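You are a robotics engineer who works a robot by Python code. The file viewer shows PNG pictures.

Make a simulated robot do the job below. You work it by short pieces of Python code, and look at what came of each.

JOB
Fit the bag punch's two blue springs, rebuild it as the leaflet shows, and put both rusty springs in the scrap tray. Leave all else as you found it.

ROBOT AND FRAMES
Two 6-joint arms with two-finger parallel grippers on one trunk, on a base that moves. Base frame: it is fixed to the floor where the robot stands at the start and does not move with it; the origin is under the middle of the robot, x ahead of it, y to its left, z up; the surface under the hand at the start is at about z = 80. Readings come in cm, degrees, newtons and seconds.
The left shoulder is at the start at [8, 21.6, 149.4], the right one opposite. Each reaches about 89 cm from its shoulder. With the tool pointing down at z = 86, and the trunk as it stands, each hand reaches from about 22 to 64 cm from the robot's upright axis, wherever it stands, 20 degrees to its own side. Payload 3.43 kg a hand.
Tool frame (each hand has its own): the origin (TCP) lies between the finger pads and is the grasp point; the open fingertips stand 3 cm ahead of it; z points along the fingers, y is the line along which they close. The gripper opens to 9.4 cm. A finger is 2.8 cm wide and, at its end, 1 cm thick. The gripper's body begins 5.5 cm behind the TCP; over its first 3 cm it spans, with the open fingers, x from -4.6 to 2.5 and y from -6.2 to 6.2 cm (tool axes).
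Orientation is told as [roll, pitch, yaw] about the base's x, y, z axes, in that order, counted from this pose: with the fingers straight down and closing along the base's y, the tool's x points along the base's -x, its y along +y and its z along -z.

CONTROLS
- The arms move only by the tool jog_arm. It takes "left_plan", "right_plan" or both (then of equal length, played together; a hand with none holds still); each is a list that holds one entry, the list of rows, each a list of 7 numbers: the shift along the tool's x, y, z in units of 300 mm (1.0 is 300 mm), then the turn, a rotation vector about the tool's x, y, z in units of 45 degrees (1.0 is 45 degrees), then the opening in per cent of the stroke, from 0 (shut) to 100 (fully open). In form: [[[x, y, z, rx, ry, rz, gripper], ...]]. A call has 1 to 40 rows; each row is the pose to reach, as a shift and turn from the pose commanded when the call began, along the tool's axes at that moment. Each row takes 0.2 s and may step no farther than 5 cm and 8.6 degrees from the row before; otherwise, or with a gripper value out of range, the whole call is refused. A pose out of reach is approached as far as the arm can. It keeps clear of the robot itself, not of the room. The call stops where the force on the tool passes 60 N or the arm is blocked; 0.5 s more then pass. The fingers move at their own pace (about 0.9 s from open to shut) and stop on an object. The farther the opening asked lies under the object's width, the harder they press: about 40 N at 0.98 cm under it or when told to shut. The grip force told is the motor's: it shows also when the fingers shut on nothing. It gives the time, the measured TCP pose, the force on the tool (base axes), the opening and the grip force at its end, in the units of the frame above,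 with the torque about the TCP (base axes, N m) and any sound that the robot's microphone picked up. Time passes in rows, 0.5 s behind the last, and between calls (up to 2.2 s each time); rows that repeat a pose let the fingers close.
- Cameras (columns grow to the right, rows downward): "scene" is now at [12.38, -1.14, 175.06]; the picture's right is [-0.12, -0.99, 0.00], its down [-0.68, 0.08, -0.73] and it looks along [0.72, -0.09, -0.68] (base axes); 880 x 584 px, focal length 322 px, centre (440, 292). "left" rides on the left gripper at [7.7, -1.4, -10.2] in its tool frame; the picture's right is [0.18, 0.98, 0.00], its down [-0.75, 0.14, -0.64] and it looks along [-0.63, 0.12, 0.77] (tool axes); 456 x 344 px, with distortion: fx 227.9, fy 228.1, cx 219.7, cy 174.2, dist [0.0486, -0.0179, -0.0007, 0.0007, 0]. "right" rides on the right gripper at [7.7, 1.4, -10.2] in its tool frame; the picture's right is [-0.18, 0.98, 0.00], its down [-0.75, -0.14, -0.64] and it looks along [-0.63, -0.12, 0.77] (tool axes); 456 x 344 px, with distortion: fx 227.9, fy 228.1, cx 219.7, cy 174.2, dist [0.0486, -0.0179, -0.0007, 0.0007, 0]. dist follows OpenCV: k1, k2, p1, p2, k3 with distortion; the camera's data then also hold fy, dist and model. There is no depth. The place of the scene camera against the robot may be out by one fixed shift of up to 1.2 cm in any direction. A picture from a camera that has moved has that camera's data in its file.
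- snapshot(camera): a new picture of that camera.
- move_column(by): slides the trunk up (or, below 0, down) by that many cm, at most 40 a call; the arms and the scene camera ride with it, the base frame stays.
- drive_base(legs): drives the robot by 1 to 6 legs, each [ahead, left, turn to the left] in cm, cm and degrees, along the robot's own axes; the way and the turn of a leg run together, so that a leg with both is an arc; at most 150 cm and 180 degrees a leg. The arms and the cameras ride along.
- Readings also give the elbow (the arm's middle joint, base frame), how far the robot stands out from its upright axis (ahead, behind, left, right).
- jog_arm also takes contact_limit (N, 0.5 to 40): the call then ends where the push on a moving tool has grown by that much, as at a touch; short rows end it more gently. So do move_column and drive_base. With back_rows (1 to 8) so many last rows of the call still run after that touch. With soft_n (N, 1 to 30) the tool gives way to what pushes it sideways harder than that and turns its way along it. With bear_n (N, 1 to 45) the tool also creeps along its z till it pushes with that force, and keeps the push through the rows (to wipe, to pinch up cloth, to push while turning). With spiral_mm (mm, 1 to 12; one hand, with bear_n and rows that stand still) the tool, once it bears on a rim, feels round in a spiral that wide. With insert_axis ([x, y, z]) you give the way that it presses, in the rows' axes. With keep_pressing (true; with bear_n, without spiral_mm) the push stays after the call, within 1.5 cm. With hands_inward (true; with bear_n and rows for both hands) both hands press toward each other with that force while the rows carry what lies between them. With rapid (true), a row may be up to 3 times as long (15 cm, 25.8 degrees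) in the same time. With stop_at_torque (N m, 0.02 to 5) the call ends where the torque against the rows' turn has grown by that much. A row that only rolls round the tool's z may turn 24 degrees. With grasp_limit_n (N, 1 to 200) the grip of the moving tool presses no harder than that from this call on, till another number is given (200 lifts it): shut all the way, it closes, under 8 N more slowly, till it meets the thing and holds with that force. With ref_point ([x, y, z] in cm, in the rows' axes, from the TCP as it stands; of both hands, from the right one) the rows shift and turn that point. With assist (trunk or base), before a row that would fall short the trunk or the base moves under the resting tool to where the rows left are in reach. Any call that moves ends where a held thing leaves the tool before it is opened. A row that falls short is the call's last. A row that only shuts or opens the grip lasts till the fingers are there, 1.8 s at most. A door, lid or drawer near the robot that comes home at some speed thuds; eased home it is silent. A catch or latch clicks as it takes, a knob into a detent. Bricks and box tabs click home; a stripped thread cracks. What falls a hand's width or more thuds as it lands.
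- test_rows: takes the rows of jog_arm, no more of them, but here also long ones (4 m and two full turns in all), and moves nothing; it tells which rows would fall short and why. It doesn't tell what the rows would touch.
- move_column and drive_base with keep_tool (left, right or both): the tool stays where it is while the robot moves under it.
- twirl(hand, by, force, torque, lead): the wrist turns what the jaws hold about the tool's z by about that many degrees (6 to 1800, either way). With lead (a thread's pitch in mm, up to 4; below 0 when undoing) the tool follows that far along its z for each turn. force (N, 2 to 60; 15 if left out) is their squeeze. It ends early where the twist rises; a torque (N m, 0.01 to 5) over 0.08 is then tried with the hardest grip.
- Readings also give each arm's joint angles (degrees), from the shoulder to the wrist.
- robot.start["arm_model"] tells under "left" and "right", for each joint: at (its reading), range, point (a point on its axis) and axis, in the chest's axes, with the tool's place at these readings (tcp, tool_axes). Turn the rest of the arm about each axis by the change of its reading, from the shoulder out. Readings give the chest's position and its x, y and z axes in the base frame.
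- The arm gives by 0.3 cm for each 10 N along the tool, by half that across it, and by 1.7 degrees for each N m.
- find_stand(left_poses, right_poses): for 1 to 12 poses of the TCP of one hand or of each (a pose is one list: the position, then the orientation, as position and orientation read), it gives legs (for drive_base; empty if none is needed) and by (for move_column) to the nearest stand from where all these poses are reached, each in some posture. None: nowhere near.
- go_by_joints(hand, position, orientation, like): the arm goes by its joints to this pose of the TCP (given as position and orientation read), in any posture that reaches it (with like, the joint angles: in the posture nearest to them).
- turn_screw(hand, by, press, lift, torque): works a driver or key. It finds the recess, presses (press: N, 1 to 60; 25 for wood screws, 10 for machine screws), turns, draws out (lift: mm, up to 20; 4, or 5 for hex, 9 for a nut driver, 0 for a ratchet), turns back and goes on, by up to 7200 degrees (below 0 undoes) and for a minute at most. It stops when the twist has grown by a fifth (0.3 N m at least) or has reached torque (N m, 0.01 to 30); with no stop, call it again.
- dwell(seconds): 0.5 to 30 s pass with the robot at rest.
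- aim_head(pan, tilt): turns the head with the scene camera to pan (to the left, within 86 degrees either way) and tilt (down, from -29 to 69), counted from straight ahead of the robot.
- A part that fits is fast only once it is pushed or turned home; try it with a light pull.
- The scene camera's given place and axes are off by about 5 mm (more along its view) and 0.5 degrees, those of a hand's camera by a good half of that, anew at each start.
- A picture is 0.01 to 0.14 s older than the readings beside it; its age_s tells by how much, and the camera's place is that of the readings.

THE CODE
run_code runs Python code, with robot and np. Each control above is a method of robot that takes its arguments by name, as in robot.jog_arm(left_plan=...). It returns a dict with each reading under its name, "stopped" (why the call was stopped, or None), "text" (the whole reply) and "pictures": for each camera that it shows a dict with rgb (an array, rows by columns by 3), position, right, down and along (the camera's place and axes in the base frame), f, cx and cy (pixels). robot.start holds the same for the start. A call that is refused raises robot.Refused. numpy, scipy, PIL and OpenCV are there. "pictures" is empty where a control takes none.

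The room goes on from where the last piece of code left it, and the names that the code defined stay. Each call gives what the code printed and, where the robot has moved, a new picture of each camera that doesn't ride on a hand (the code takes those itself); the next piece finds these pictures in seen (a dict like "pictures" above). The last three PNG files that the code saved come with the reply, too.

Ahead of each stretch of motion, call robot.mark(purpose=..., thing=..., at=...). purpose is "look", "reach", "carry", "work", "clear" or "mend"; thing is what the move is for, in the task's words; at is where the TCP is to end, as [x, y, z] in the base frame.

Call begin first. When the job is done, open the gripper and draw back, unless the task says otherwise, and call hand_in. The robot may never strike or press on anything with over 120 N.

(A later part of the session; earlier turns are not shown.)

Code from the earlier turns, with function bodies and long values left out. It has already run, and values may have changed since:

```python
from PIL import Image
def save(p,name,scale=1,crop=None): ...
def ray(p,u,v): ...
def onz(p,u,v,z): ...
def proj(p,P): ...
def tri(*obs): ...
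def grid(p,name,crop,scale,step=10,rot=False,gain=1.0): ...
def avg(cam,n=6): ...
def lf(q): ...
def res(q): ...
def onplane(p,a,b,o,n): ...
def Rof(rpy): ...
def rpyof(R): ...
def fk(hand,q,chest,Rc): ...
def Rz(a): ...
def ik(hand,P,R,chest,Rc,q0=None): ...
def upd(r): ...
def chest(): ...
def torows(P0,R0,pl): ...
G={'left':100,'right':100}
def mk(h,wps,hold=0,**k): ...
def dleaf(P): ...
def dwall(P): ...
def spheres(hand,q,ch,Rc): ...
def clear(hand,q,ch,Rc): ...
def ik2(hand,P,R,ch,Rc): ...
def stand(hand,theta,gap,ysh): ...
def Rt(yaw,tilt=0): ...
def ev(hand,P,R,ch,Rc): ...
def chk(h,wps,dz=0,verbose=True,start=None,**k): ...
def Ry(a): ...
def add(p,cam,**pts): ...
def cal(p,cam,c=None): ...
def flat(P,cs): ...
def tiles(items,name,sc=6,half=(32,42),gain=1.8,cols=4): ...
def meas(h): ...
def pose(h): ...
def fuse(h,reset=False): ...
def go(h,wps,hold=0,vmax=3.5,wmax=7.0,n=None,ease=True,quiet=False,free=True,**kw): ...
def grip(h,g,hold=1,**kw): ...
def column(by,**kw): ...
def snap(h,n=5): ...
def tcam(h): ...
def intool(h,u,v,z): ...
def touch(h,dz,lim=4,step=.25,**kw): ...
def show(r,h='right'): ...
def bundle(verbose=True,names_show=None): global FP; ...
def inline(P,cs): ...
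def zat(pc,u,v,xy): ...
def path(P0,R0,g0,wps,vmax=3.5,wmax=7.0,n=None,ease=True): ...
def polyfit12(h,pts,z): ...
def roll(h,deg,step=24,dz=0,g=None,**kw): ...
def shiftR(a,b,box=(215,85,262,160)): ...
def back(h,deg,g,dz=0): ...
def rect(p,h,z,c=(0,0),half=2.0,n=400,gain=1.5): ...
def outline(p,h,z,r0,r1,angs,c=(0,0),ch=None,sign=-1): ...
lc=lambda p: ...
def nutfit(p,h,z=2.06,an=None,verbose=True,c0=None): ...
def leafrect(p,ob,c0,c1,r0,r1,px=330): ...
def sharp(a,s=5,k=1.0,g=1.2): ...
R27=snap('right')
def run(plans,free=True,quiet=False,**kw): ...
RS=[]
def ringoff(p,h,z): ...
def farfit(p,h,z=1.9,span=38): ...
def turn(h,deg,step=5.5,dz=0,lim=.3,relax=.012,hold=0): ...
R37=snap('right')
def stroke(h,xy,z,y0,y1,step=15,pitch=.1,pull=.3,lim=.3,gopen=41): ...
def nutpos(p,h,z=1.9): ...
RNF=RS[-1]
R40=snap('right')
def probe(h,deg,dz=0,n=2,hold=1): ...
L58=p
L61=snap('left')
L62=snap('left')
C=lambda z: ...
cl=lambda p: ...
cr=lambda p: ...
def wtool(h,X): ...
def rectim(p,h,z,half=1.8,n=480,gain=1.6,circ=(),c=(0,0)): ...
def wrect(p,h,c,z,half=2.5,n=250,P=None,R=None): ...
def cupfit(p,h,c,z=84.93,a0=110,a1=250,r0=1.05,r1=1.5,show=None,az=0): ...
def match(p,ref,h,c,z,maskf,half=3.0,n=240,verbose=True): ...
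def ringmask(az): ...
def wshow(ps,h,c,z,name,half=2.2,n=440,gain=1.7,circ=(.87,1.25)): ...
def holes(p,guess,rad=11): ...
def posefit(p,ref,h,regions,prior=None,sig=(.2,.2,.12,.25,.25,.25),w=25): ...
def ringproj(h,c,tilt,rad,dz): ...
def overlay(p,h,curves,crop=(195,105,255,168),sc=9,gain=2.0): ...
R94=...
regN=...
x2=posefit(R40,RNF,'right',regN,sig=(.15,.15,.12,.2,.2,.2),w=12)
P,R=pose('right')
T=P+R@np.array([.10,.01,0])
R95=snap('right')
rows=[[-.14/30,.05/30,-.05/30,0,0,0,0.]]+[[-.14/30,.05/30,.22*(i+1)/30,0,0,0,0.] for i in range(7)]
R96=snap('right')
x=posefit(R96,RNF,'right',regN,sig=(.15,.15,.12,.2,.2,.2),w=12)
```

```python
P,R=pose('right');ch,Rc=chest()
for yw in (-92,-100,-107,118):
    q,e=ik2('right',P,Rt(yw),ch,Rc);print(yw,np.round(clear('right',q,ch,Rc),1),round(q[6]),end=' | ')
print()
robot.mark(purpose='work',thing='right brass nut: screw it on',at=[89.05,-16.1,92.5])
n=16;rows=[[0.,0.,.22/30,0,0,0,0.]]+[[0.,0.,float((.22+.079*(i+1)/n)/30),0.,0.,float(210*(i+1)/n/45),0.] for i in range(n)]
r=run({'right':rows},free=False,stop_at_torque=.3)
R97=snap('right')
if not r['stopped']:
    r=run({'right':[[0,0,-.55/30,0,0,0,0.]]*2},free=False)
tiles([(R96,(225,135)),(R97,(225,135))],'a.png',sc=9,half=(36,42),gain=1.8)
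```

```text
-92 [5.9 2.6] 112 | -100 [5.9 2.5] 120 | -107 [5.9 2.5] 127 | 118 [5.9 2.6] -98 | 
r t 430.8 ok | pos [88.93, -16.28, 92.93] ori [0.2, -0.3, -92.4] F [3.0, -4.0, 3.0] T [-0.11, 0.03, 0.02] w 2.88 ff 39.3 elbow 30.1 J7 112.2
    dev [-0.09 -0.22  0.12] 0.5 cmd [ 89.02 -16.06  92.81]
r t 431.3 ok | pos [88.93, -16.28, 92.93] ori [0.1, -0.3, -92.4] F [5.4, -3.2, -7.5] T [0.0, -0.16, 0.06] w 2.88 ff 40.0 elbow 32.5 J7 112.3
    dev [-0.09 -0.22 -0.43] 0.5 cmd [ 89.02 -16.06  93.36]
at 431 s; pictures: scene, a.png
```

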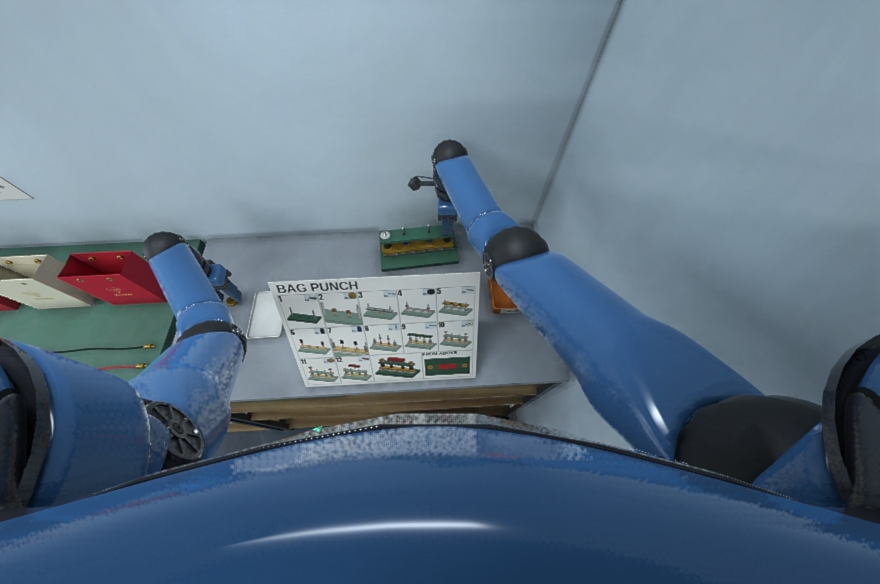

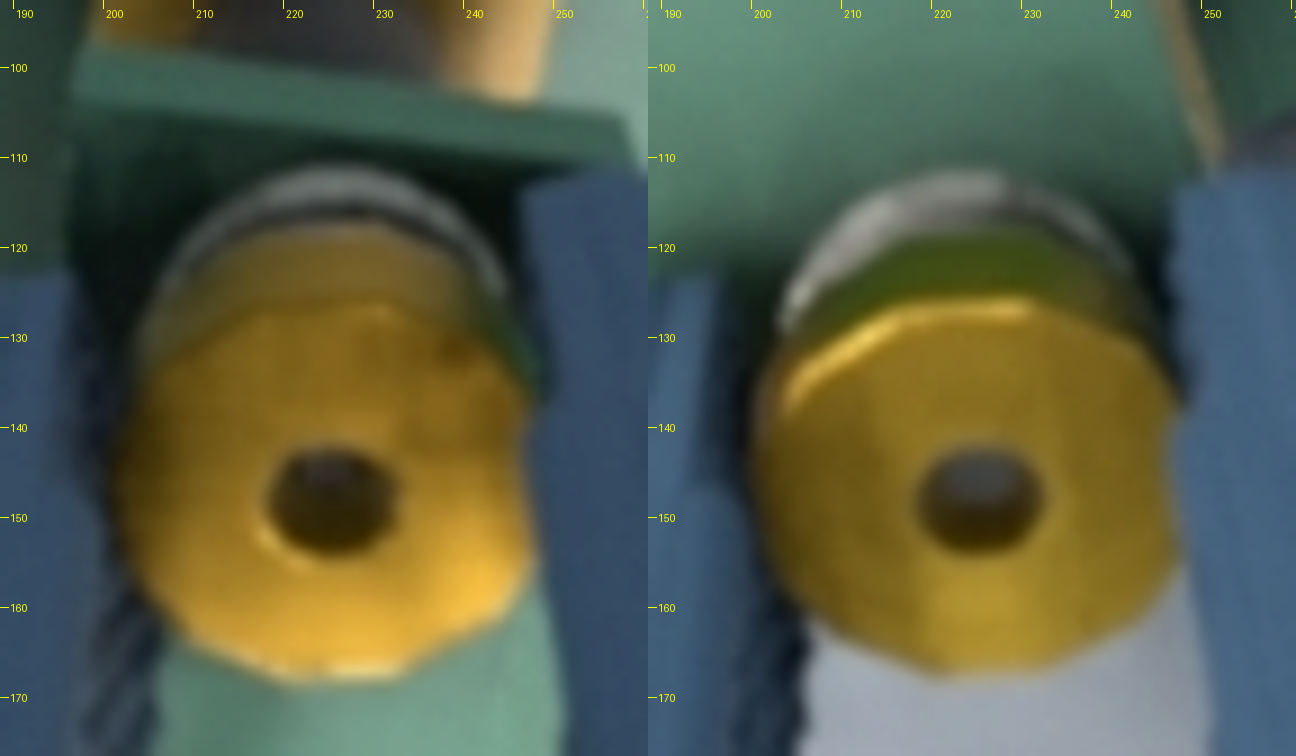

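```python
z=92.98;y0=110.5;tot=210
for i in range(4):
    r=stroke('right',(89.08,-16.13),z,y0,-107,step=16.1,pitch=.135,pull=0,lim=.2)
    z-=.084;tot+=y0+107;y0=118
    if r['stopped']: break
R98=snap('right');print(tot,z)
tiles([(R97,(225,135)),(R98,(225,135))],'a.png',sc=9,half=(36,42),gain=1.8)
```

```text
r t 438.1 ok | pos [89.03, -16.35, 93.03] ori [0.1, 0.0, -107.0] F [2.7, 0.0, 2.7] T [-0.03, -0.03, 0.01] w 2.69 ff 40.2 elbow 30.3 J7 126.7
    dev [-0.05 -0.22  0.13] 0.2 cmd [ 89.08 -16.13  92.9 ]
r t 445.1 ok | pos [88.97, -16.18, 92.84] ori [-0.1, -0.2, -107.2] F [2.7, -0.2, 0.7] T [-0.01, -0.02, 0.06] w 2.71 ff 40.0 elbow 28.9 J7 126.9
    dev [-0.11 -0.05  0.03] 0.3 cmd [ 89.08 -16.13  92.81]
r t 452.2 ok | pos [88.98, -16.14, 92.8] ori [0.0, 0.0, -107.2] F [3.5, 0.8, -0.3] T [0.0, -0.01, 0.03] w 2.7 ff 39.8 elbow 29.1 J7 126.9
    dev [-0.1  -0.01  0.07] 0.2 cmd [ 89.08 -16.13  92.73]
r t 459.2 ok | pos [88.92, -16.22, 92.89] ori [-0.1, 0.1, -107.0] F [3.1, 0.0, 1.7] T [-0.03, -0.01, 0.02] w 2.72 ff 39.6 elbow 28.6 J7 126.5
    dev [-0.16 -0.09  0.25] 0.1 cmd [ 89.08 -16.13  92.64]
1102.5 92.64399999999999
at 459 s; pictures: scene, a.png
```

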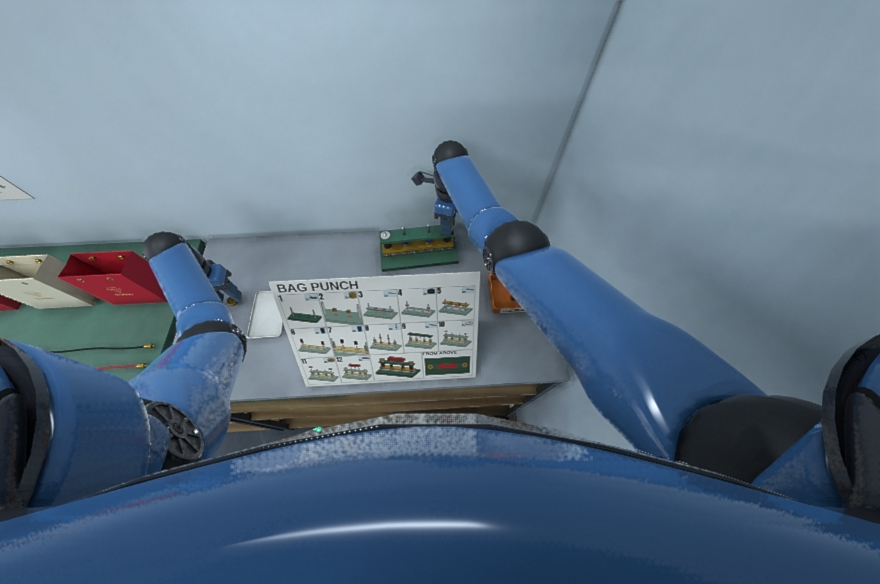

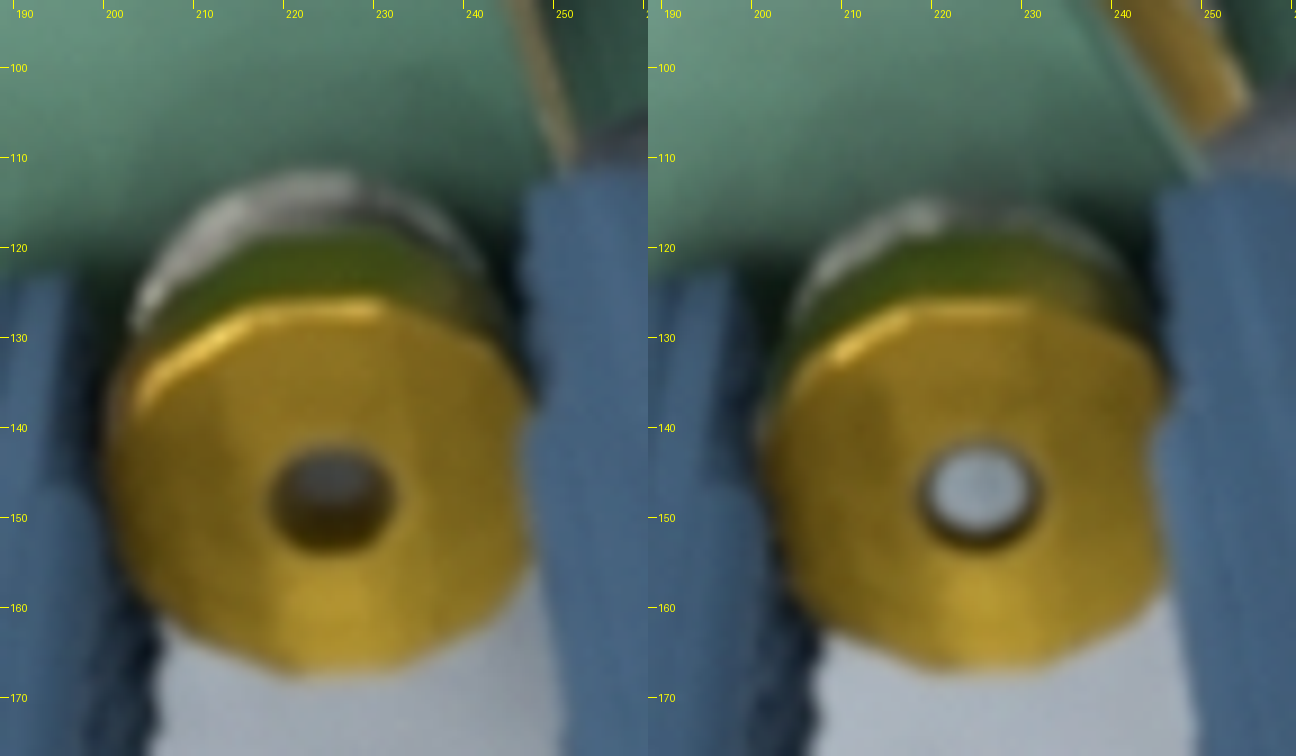

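```python
for nm in ('R27','R30','R33','R35','R37','R38','R98'): print(nm,ringoff(globals()[nm],'right',1.85))
r=stroke('right',(89.12,-16.13),92.68,118,-107,step=10.3,pitch=.135,pull=0,lim=.25)
R99=snap('right');print(ringoff(R99,'right',1.85))
tiles([(R27,(225,135)),(R99,(225,135))],'a.png',sc=9,half=(36,42),gain=1.8)
```

```text
R27 post r 0.301 c [0.112, 0.001] | hole r 0.384 rel [0.002, 0.003] | r 0.434 rel [-0.007, 0.002]
R30 post r 0.301 c [0.082, 0.011] | hole r 0.378 rel [0.002, -0.002] | r 0.434 rel [-0.006, -0.001]
R33 post r 0.302 c [0.085, 0.011] | hole r 0.379 rel [0.0, 0.001] | r 0.434 rel [-0.009, 0.0]
R35 post r 0.304 c [0.048, -0.027] | hole r 0.386 rel [0.002, -0.004] | r 0.437 rel [-0.006, -0.002]
R37 post r 0.303 c [0.111, 0.001] | hole r 0.381 rel [-0.004, 0.005] | r 0.435 rel [-0.016, -0.003]
R38 post r 0.299 c [0.014, 0.02] | hole r 0.382 rel [-0.002, -0.003] | r 0.431 rel [-0.014, -0.004]
R98 post r 0.305 c [0.045, 0.005] | hole r 0.385 rel [-0.024, -0.004] | r 0.439 rel [-0.039, -0.006]
r t 467.8 ok | pos [88.98, -16.17, 92.69] ori [-0.1, 0.1, -106.8] F [-2.1, -1.3, 1.1] T [0.01, -0.06, 0.1] w 2.68 ff 40.0 elbow 27.1 J7 126.4
    dev [-0.14 -0.04  0.09] 0.2 cmd [ 89.12 -16.13  92.6 ]
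post r 0.307 c [-0.077, -0.003] | hole r 0.386 rel [-0.005, -0.001] | r 0.441 rel [-0.016, -0.002]
at 468 s; pictures: scene, a.png
```

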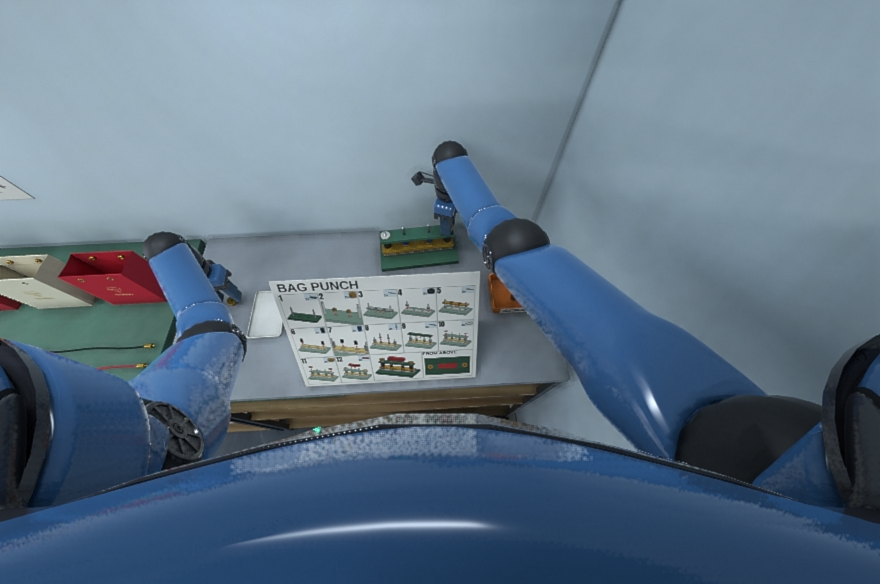

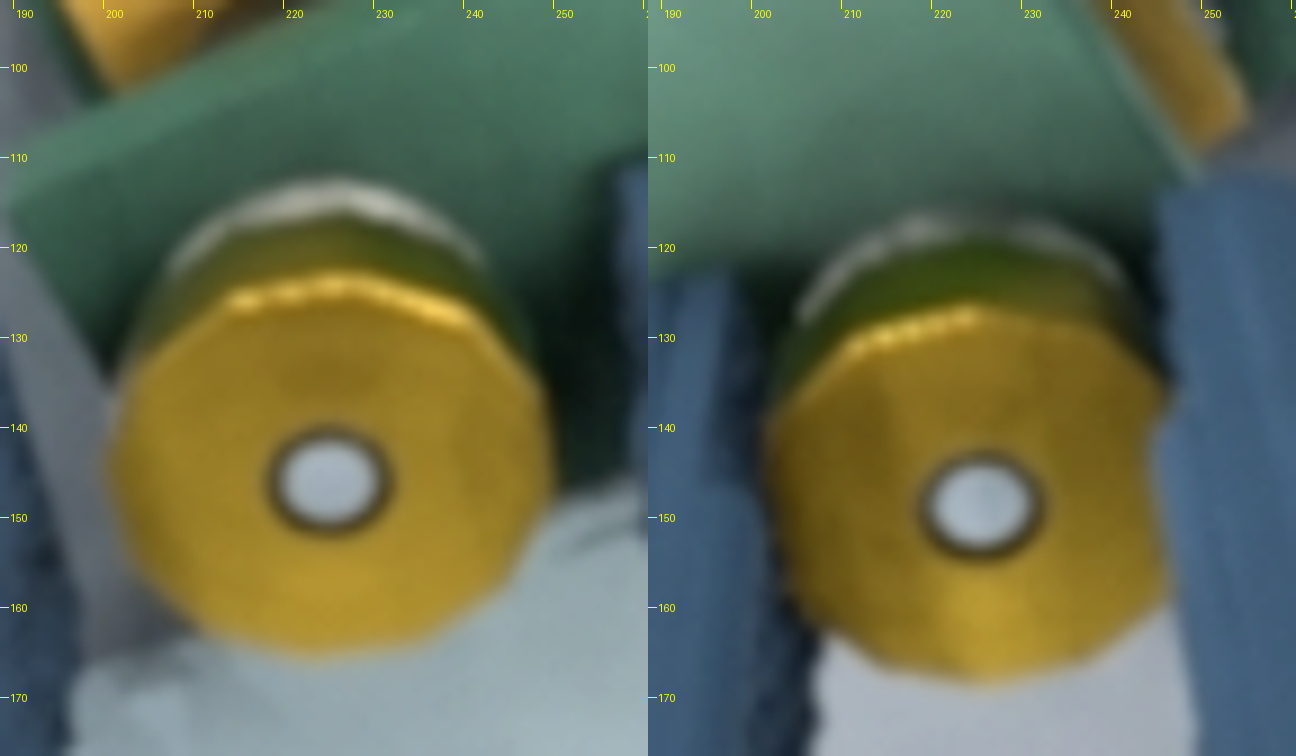

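```python
r=stroke('right',(89.09,-16.14),92.62,118,28,step=7.5,pitch=.135,pull=0,lim=.35)
R100=snap('right');print(ringoff(R100,'right',1.85))
tiles([(R99,(225,135)),(R100,(225,135))],'a.png',sc=9,half=(36,42),gain=1.8)
```

```text
r t 473.2 STOP | pos [88.96, -16.14, 92.67] ori [-0.2, -0.3, 94.6] F [1.6, 0.8, -0.1] T [-0.03, -0.03, -0.13] w 2.67 ff 39.7 elbow 29.9 J7 -75.0
   >> ['stopped in row 4 (right hand): the torque grew by the amount asked; the commanded pose is now the measured one']
    dev [-0.13 -0.    0.06] 0.3 cmd [ 88.96 -16.14  92.67]
post r 0.308 c [-0.057, -0.003] | hole r 0.395 rel [-0.002, 0.011] | r 0.442 rel [-0.015, 0.008]
at 473 s; pictures: scene, a.png
```

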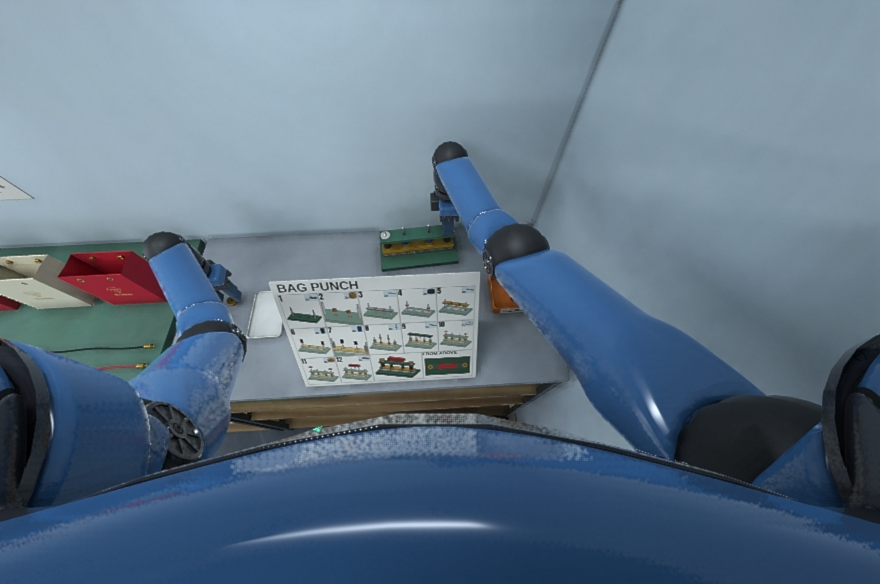

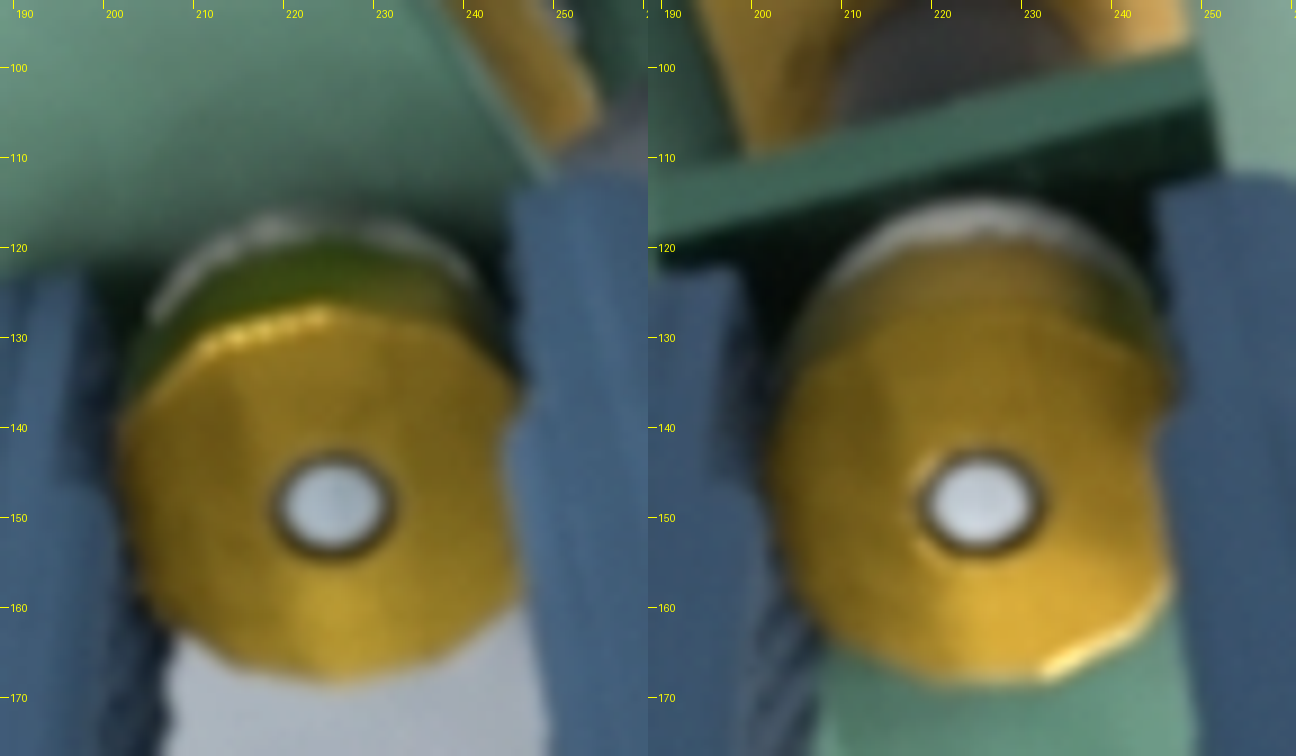

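```python
def step(h,deg,n=2,lim=None):
    rows=[[0.,0.,0.,0.,0.,float(-deg*(i+1)/n/45),0.] for i in range(n)]
    return run({h:rows},free=False,**({} if lim is None else dict(stop_at_torque=lim)))
print(farfit(R99,'right',1.8),farfit(R100,'right',1.8))
r=step('right',-6);pa=snap('right');print(farfit(pa,'right',1.8))
if r['right_torque'][2]<.45:
    r=step('right',-6);pa=snap('right');print(farfit(pa,'right',1.8))
tiles([(R100,(225,135)),(pa,(225,135))],'a.png',sc=9,half=(36,42),gain=1.8)
```

```text
phase 8.5 rel [-0.004, -0.009] rms 0.007 phase 24.5 rel [0.068, -0.051] rms 0.009
r t 474.0 ok | pos [88.97, -16.15, 92.67] ori [-0.1, -0.1, 90.0] F [-0.4, -0.2, -0.1] T [0.02, -0.07, 0.39] w 2.67 ff 40.2 elbow 29.1 J7 -70.4
    dev [ 0.01 -0.01  0.  ] 1.4 cmd [ 88.96 -16.14  92.67]
phase 24.5 rel [0.067, -0.043] rms 0.011
r t 474.7 ok | pos [88.97, -16.15, 92.67] ori [-0.1, 0.0, 84.2] F [2.1, 1.5, 0.6] T [0.04, 0.04, 0.48] w 2.67 ff 40.2 elbow 29.8 J7 -64.4
    dev [ 0.01 -0.01  0.  ] 1.6 cmd [ 88.96 -16.14  92.67]
phase 23.2 rel [0.06, -0.064] rms 0.037
at 475 s; pictures: scene, a.png
```

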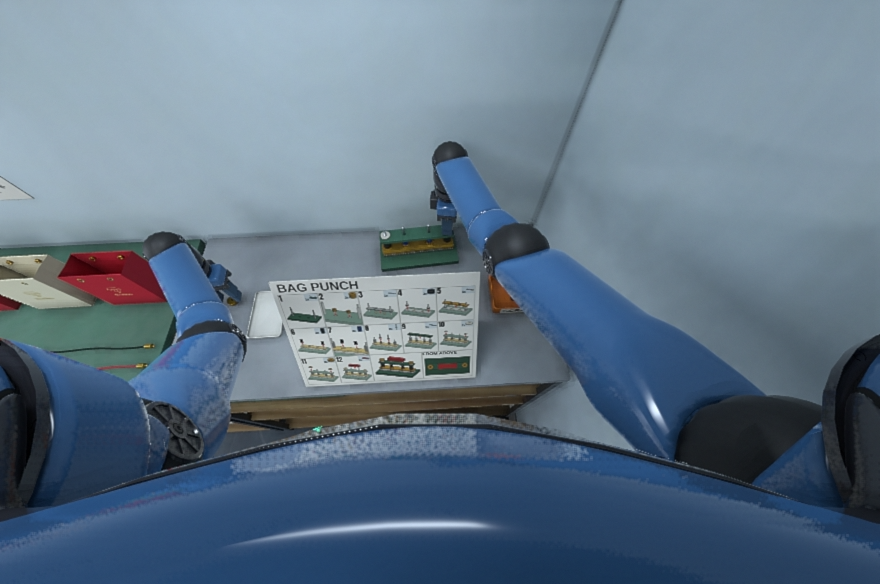

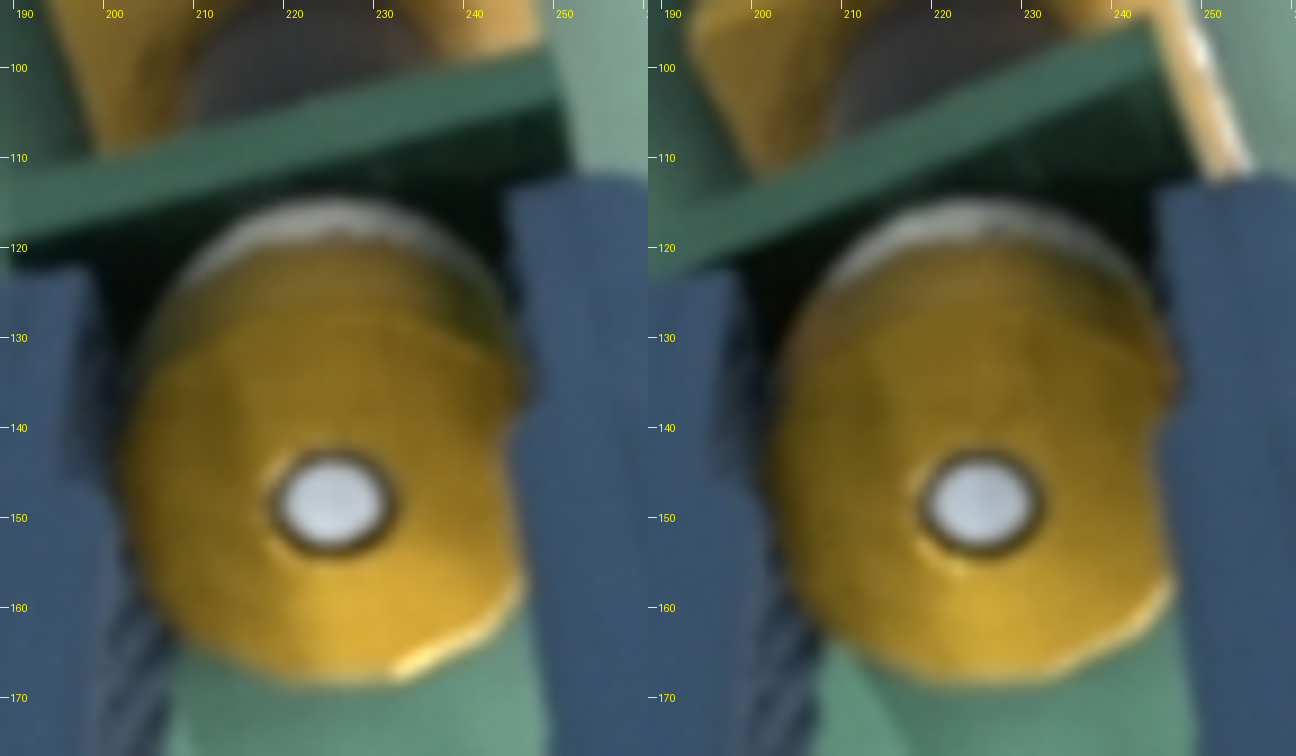

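```python
def rel(p,h,z=1.85):
    s=ringoff(p,h,z);a=eval(s.split('rel ')[1].split(' |')[0]);b=eval(s.split('rel ')[2]);return a[0],b[0]
print(type(RS),len(RS))
for i,q in enumerate(RS):
    if isinstance(q,dict): print('RS',i,q['tcp'].round(2),round(rpyof(q['R'])[2],1),round(rpyof(q['meas'][1])[2],1),rel(q,'right'))
    else: print(i,type(q))
for nm in ('R27','R28','R29','R30','R31','R32','R33','R35','RS0','R37','R38','R98','R99','R100','pa'):
    q=globals()[nm];print(nm,q['tcp'].round(2),round(rpyof(q['R'])[2],1),round(rpyof(q['meas'][1])[2],1),rel(q,'right'))
for nm in ('L11','L12','L13','L14','L16','L17','L20','L23','L50','L51','L52','L53','L54','L55','L56'):
    q=globals()[nm]
    try: print(nm,q['tcp'].round(2),round(rpyof(q['R'])[2],1),round(rpyof(q['meas'][1])[2],1),rel(q,'left',q['meas'][0][2]-90.9))
    except Exception as e: print(nm,e)
```

```text
<class 'list'> 16
RS 0 [ 89.07 -16.21  92.74] -21.0 -21.3 (0.011, -0.003)
RS 1 [ 89.07 -16.21  92.74] -5.0 -5.2 (0.004, -0.012)
RS 2 [ 89.07 -16.21  92.74] 11.0 10.9 (0.002, -0.014)
RS 3 [ 89.07 -16.21  92.74] 27.0 26.8 (-0.001, -0.014)
RS 4 [ 89.14 -16.14  92.86] 43.5 43.5 (-0.003, -0.015)
RS 5 [ 89.14 -16.1   92.86] 60.0 60.1 (-0.005, -0.015)
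RS 6 [ 89.13 -16.06  92.86] 76.5 76.3 (-0.004, -0.015)
RS 7 [ 89.14 -16.01  92.86] 93.0 92.9 (-0.009, -0.021)
RS 8 [ 89.2  -16.05  92.74] 94.7 94.6 (-0.008, -0.018)
RS 9 [ 89.09 -16.12  92.88] 94.7 94.9 (-0.03, -0.04)
Traceback (most recent call last):
  File "code187", line 5, in <module>
    if isinstance(q,dict): print('RS',i,q['tcp'].round(2),round(rpyof(q['R'])[2],1),round(rpyof(q['meas'][1])[2],1),rel(q,'right'))
                                                                                                                    ~~~^^^^^^^^^^^
  File "code187", line 2, in rel
    s=ringoff(p,h,z);a=eval(s.split('rel ')[1].split(' |')[0]);b=eval(s.split('rel ')[2]);return a[0],b[0]
                       ~~~~^^^^^^^^^^^^^^^^^^^^^^^^^^^^^^^^^^^
NameError: name 'nan' is not defined
at 475 s; pictures: none, as the robot has not moved
```

```python
nan=np.nan
for i,q in enumerate(RS):
    try: print('RS',i,q['tcp'].round(2),round(rpyof(q['R'])[2],1),rel(q,'right'),farfit(q,'right',1.85))
    except Exception as e: print(i,q['tcp'].round(2),round(rpyof(q['R'])[2],1))
for nm in ('R27','R30','R33','R35','R37','R38','R98','R99','R100','pa'):
    q=globals()[nm];print(nm,q['tcp'].round(2),round(rpyof(q['R'])[2],1),rel(q,'right'),farfit(q,'right',1.85))
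def pc(q,h,z): return np.array(eval(ringoff(q,h,z).split(' c ')[1].split('|')[0]))
ims=[rectim(q,'right',1.85,half=2.6,n=420,gain=2.0,c=pc(q,'right',1.85),circ=[(*pc(q,'right',1.85),1.47,'red')]) for q in (RS[6],RS[7],RS[8],RS[9],R100,pa,R37,R27)]
Image.fromarray(np.vstack([np.hstack(ims[:4]),np.hstack(ims[4:])])).save('a.png')
```

```text
RS 0 [ 89.07 -16.21  92.74] -21.0 (0.011, -0.003) phase 19.0 rel [0.007, -0.009] rms 0.048
RS 1 [ 89.07 -16.21  92.74] -5.0 (0.004, -0.012) phase 21.2 rel [0.018, 0.001] rms 0.009
RS 2 [ 89.07 -16.21  92.74] 11.0 (0.002, -0.014) phase 21.5 rel [0.015, -0.003] rms 0.007
RS 3 [ 89.07 -16.21  92.74] 27.0 (-0.001, -0.014) phase 21.5 rel [0.018, -0.003] rms 0.008
RS 4 [ 89.14 -16.14  92.86] 43.5 (-0.003, -0.015) phase 20.8 rel [0.014, -0.004] rms 0.034
RS 5 [ 89.14 -16.1   92.86] 60.0 (-0.005, -0.015) phase 24.0 rel [0.037, -0.037] rms 0.033
RS 6 [ 89.13 -16.06  92.86] 76.5 (-0.004, -0.015) phase 24.0 rel [0.049, -0.068] rms 0.037
RS 7 [ 89.14 -16.01  92.86] 93.0 (-0.009, -0.021) phase 23.2 rel [0.06, -0.075] rms 0.015
RS 8 [ 89.2  -16.05  92.74] 94.7 (-0.008, -0.018) phase 26.8 rel [0.067, -0.065] rms 0.010
RS 9 [ 89.09 -16.12  92.88] 94.7 (-0.03, -0.04) phase 27.2 rel [0.053, -0.072] rms 0.011
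code67:6: RuntimeWarning: invalid value encountered in scalar divide
  uv=proj(tcam(h),np.c_[c[0]+rs*np.cos(a),c[1]+rs*np.sin(a),np.full(len(rs),z)]);v=map_coordinates(f,[uv[:,1],uv[:,0]],order=3);g=np.clip(np.gradient(v),0,None)**3;rr.append((g*rs).sum()/g.sum())
RS 10 [ 89.08 -16.14  93.16] 118.0 (nan, nan) phase 0.0 rel [nan, nan] rms nan
RS 11 [ 89.08 -16.14  93.22] 118.0 (nan, nan) phase 0.0 rel [nan, nan] rms nan
RS 12 [ 89.08 -16.14  93.41] 118.0 (nan, nan) phase 0.0 rel [nan, nan] rms nan
RS 13 [ 89.08 -16.14  93.49] 118.0 (nan, nan) phase 0.0 rel [nan, nan] rms nan
RS 14 [ 89.08 -16.14  93.57] 118.0 (-0.115, nan) phase 19.2 rel [-0.11, 0.021] rms 0.018
RS 15 [ 89.08 -16.14  93.65] 118.0 (nan, nan) phase 0.0 rel [nan, nan] rms nan
R27 [ 88.97 -16.17  92.72] -5.7 (0.002, -0.007) phase 14.8 rel [0.046, 0.017] rms 0.008
R30 [ 89.1  -16.14  93.1 ] -2.7 (0.002, -0.006) phase 14.5 rel [0.037, 0.003] rms 0.008
R33 [ 89.01 -16.2   92.66] 15.8 (0.0, -0.009) phase 13.5 rel [0.035, 0.005] rms 0.007
R35 [ 89.07 -16.22  92.59] -44.0 (0.002, -0.006) phase 7.5 rel [0.063, -0.005] rms 0.007
R37 [ 89.17 -16.07  92.69] 48.7 (-0.004, -0.016) phase 10.0 rel [0.013, -0.01] rms 0.047
R38 [ 89.1  -16.12  92.82] -85.3 (-0.002, -0.014) phase 23.5 rel [0.031, -0.011] rms 0.006
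R98 [ 89.08 -16.13  92.64] -107.0 (-0.024, -0.039) phase 23.2 rel [-0.05, -0.008] rms 0.006
R99 [ 89.12 -16.13  92.6 ] -107.0 (-0.005, -0.016) phase 8.5 rel [-0.011, -0.01] rms 0.007
R100 [ 88.96 -16.14  92.67] 94.6 (-0.002, -0.015) phase 24.5 rel [0.061, -0.05] rms 0.009
pa [ 88.96 -16.14  92.67] 82.6 (-0.002, -0.013) phase 23.2 rel [0.054, -0.062] rms 0.037
at 475 s; pictures: a.png
```

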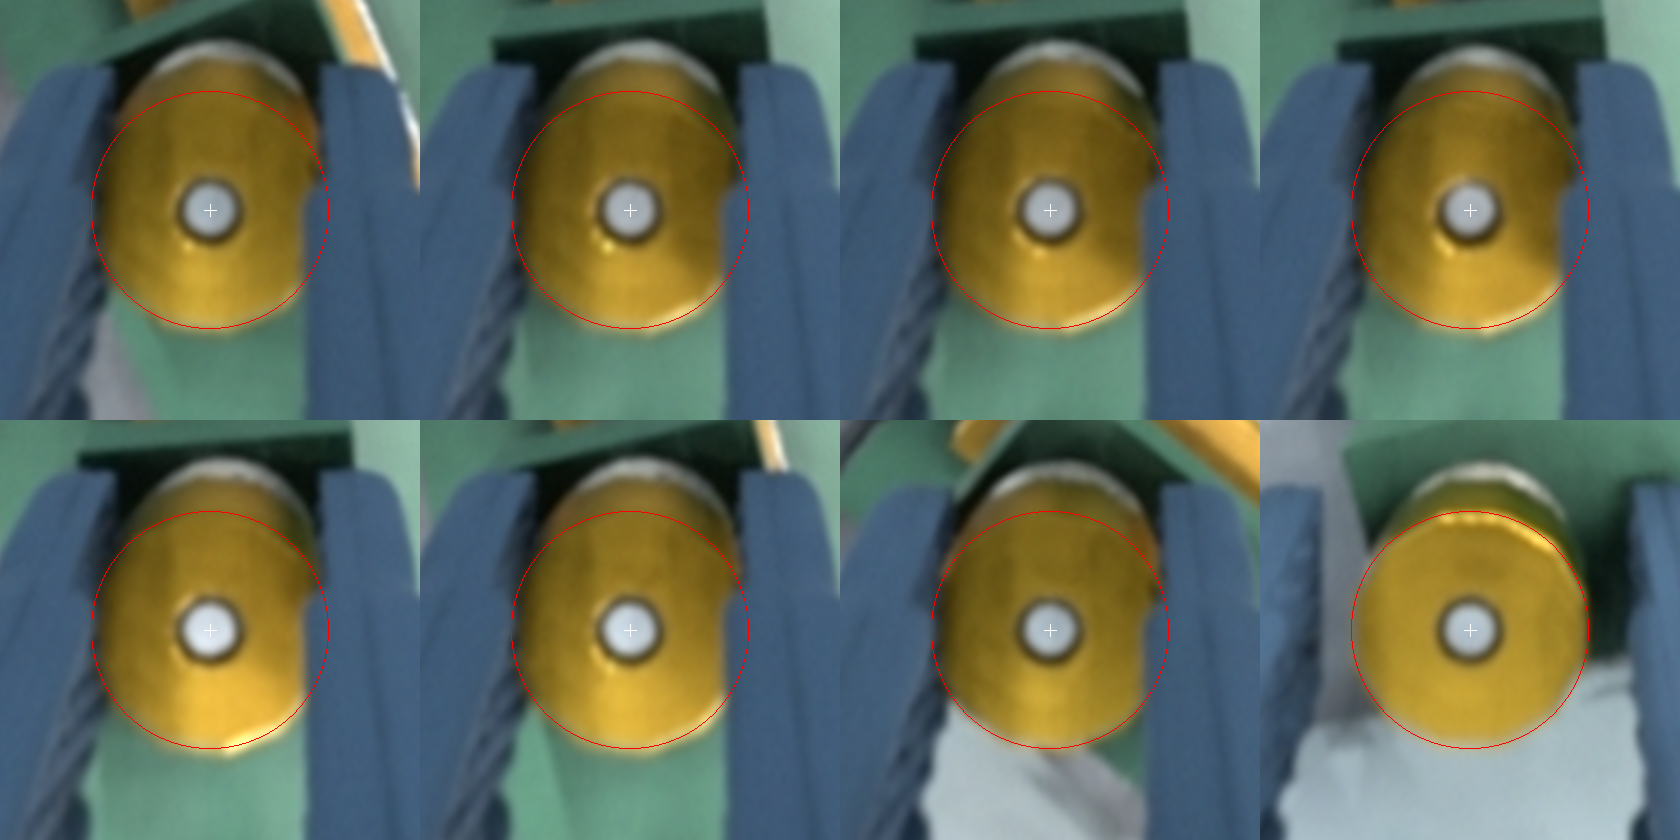

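```python
for i in range(3):
    r=step('right',-6);pa=snap('right');print('   ',rel(pa,'right'),farfit(pa,'right',1.8))
    if r['right_torque'][2]>.62 or r['right_grip_width']>2.74: break
tiles([(R100,(225,135)),(pa,(225,135))],'a.png',sc=9,half=(36,42),gain=1.8)
```

```text
r t 475.4 ok | pos [88.97, -16.16, 92.67] ori [-0.1, -0.2, 78.2] F [2.7, 1.8, 1.1] T [-0.02, 0.01, 0.51] w 2.67 ff 40.2 elbow 29.6 J7 -58.5
    dev [ 0.01 -0.02  0.  ] 1.6 cmd [ 88.96 -16.14  92.67]
    (-0.002, -0.015) phase 24.8 rel [0.049, -0.067] rms 0.033
r t 476.2 ok | pos [88.97, -16.16, 92.67] ori [-0.2, 0.0, 72.2] F [3.2, 0.0, -0.6] T [0.01, -0.01, 0.55] w 2.72 ff 40.2 elbow 29.6 J7 -52.6
    dev [ 0.01 -0.02  0.  ] 1.6 cmd [ 88.96 -16.14  92.67]
    (-0.001, -0.013) phase 22.2 rel [0.041, -0.081] rms 0.029
r t 477.0 ok | pos [88.97, -16.15, 92.67] ori [-0.2, -0.1, 66.3] F [2.6, 0.1, 0.4] T [-0.01, 0.0, 0.63] w 2.72 ff 39.7 elbow 29.5 J7 -46.7
    dev [ 0.01 -0.01  0.  ] 1.7 cmd [ 88.96 -16.14  92.67]
    (-0.001, -0.013) phase 10.8 rel [0.021, -0.058] rms 0.031
at 477 s; pictures: scene, a.png
```

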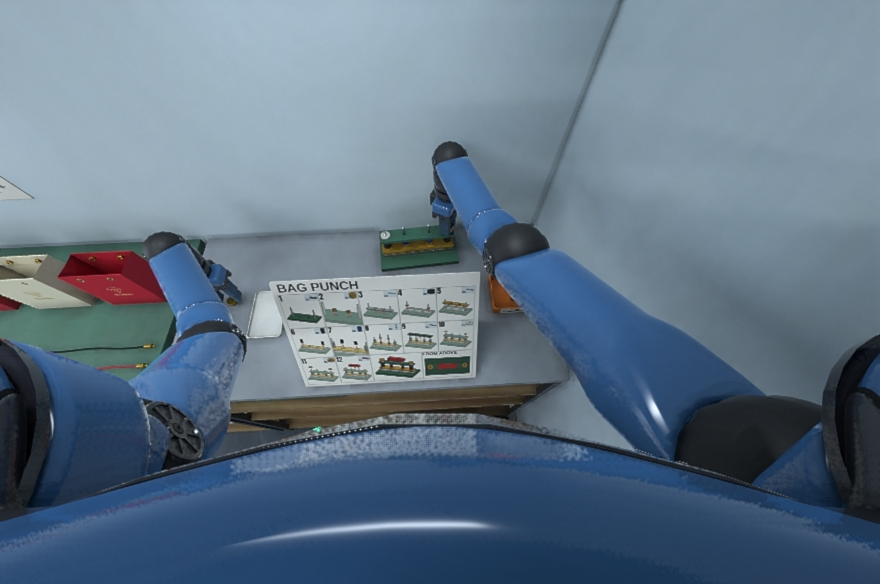

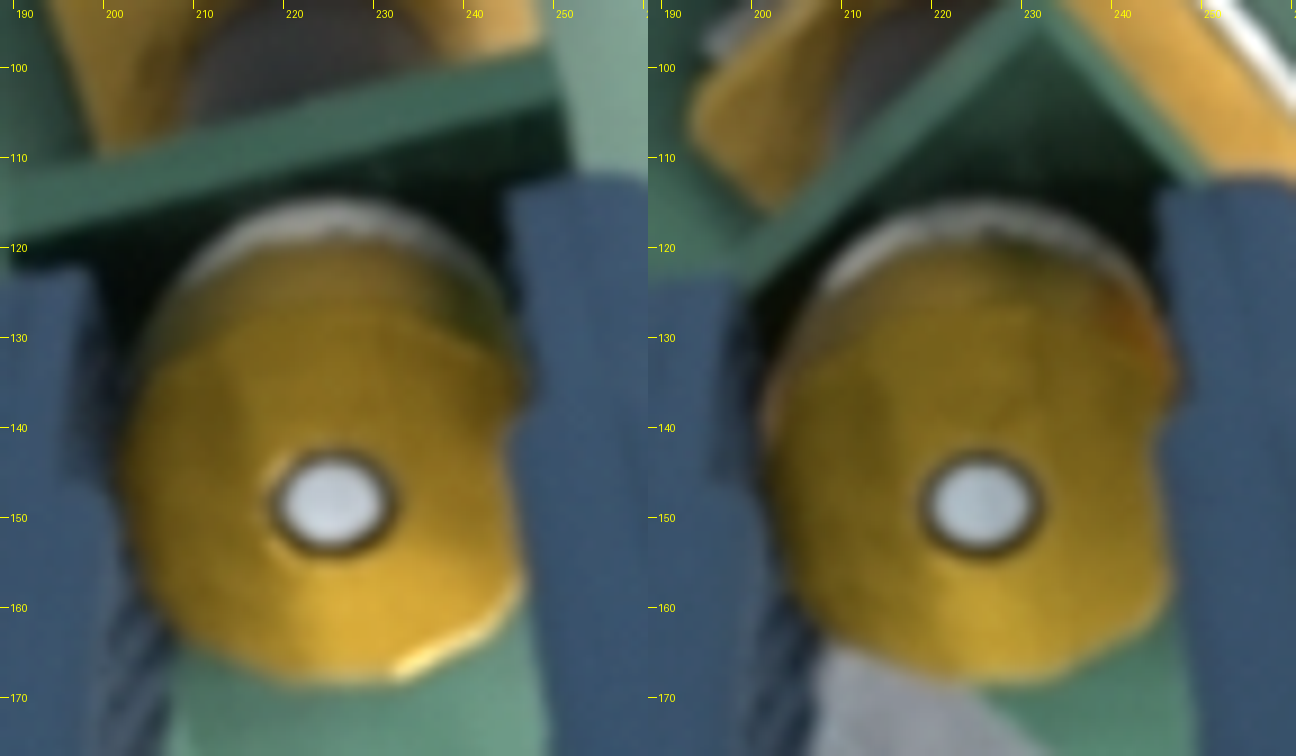

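```python
robot.mark(purpose='work',thing='right brass nut: light pull check',at=[88.96,-16.14,93.0])
r=run({'right':[[0,0,-.4/30,0,0,-1.3/45,0.]]*2},free=False)
robot.mark(purpose='clear',thing='right brass nut',at=[82,-32,98])
r=run({'right':[[0,0,.4/30,0,0,0,0.],[0,0,.4/30,0,0,0,42.]]},free=False)
R101=snap('right');print(rel(R101,'right'))
L107=snap('left');tiles([(R101,(225,135)),(L61,(218,140)),(L62,(218,140)),(L107,(218,140))],'a.png',sc=5.5,half=(36,42),gain=1.7)
print(pose('left')[0],G)
```

```text
r t 477.5 ok | pos [88.97, -16.16, 92.67] ori [-0.2, -0.1, 66.4] F [3.5, 0.0, -7.0] T [-0.07, -0.06, 0.06] w 2.72 ff 40.1 elbow 30.9 J7 -46.6
    dev [ 0.01 -0.02 -0.4 ] 0.6 cmd [ 88.96 -16.14  93.07]
r t 478.4 ok | pos [88.87, -16.21, 92.67] ori [-0.2, -0.1, 66.4] F [-0.5, 0.8, 0.5] T [0.03, 0.02, 0.01] w 3.9 ff 0.0 elbow 29.7 J7 -46.6
    dev [-0.09 -0.07  0.  ] 0.6 cmd [ 88.96 -16.14  92.67]
(-0.005, -0.013)
[68.89 43.37 85.13] {'left': 40.0, 'right': 42.0}
at 478 s; pictures: scene, a.png
```

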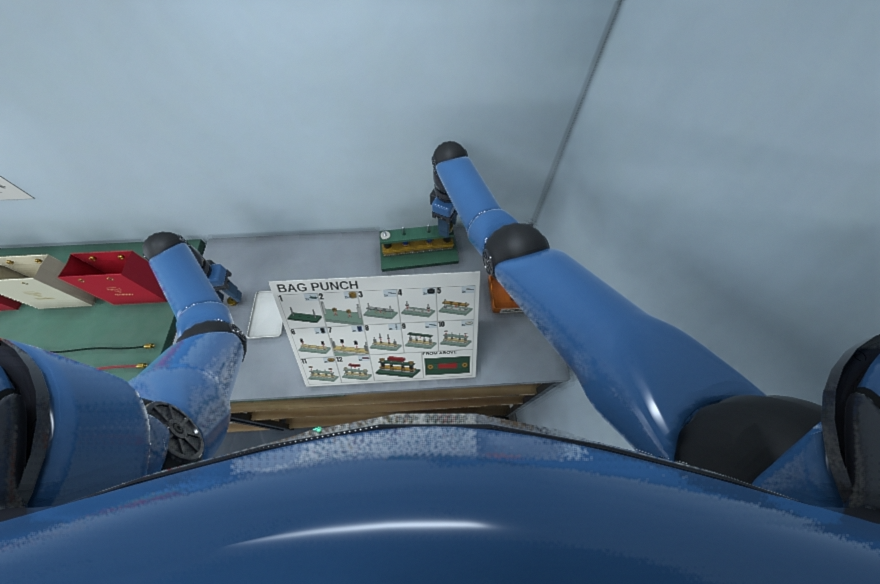

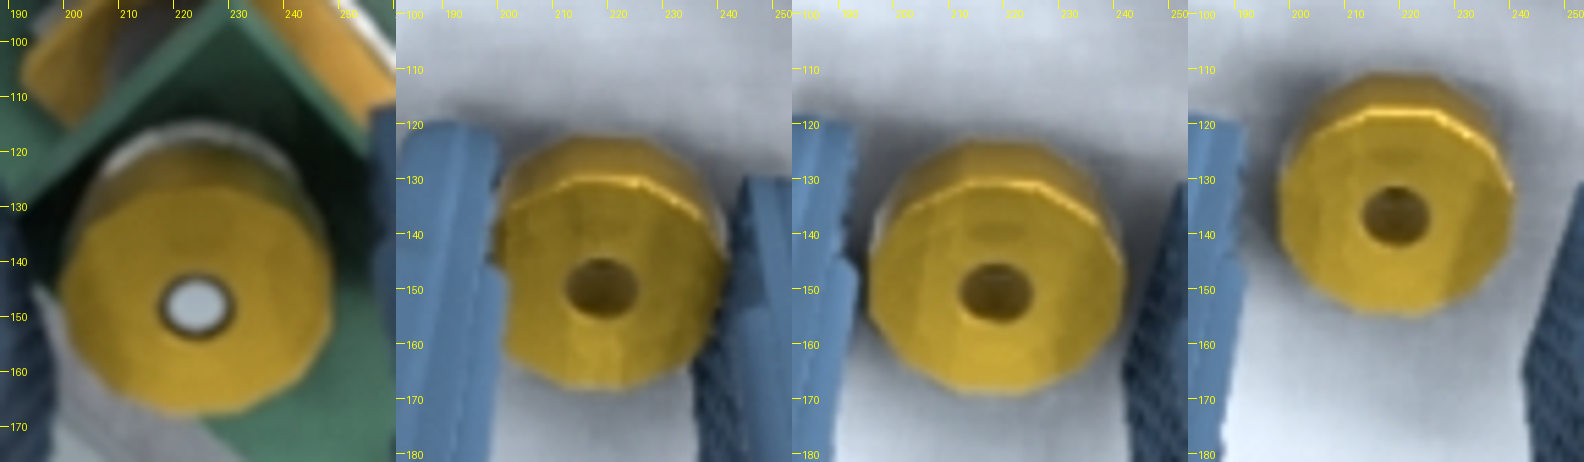

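```python
d=intool('left',219.3,137,2.2+1.62);d0=intool('left',218.8,150,2.2);print(d,d0,intool('left',218.3,153,1.95))
P,R=pose('left');T=P+R@np.r_[(d-[-.05,-.02,0])[:2],0];print(T)
robot.mark(purpose='reach',thing='left brass nut',at=[float(T[0]),float(T[1]),83.25])
r=go('left',[([T[0],T[1],83.25],None,None,1.2)])
L108=snap('left');tiles([(L58,(218,145)),(L108,(218,145))],'a.png',sc=10,half=(36,36),gain=1.3)
```

```text
[0.01 0.02 3.82] [ 0.04 -0.02  2.2 ] [-0.02 -0.03  1.95]
[68.82 43.4  85.13]
l t 479.6 ok | pos [68.84, 43.37, 83.11] ori [-0.2, -0.4, 9.9] F [0.9, 0.3, 0.3] T [0.0, -0.01, -0.02] w 3.71 ff 0.1 elbow 47.3 J7 -33.2
    dev [ 0.02 -0.03 -0.14] 0.2 cmd [68.82 43.39 83.22]
at 480 s; pictures: scene, a.png
```

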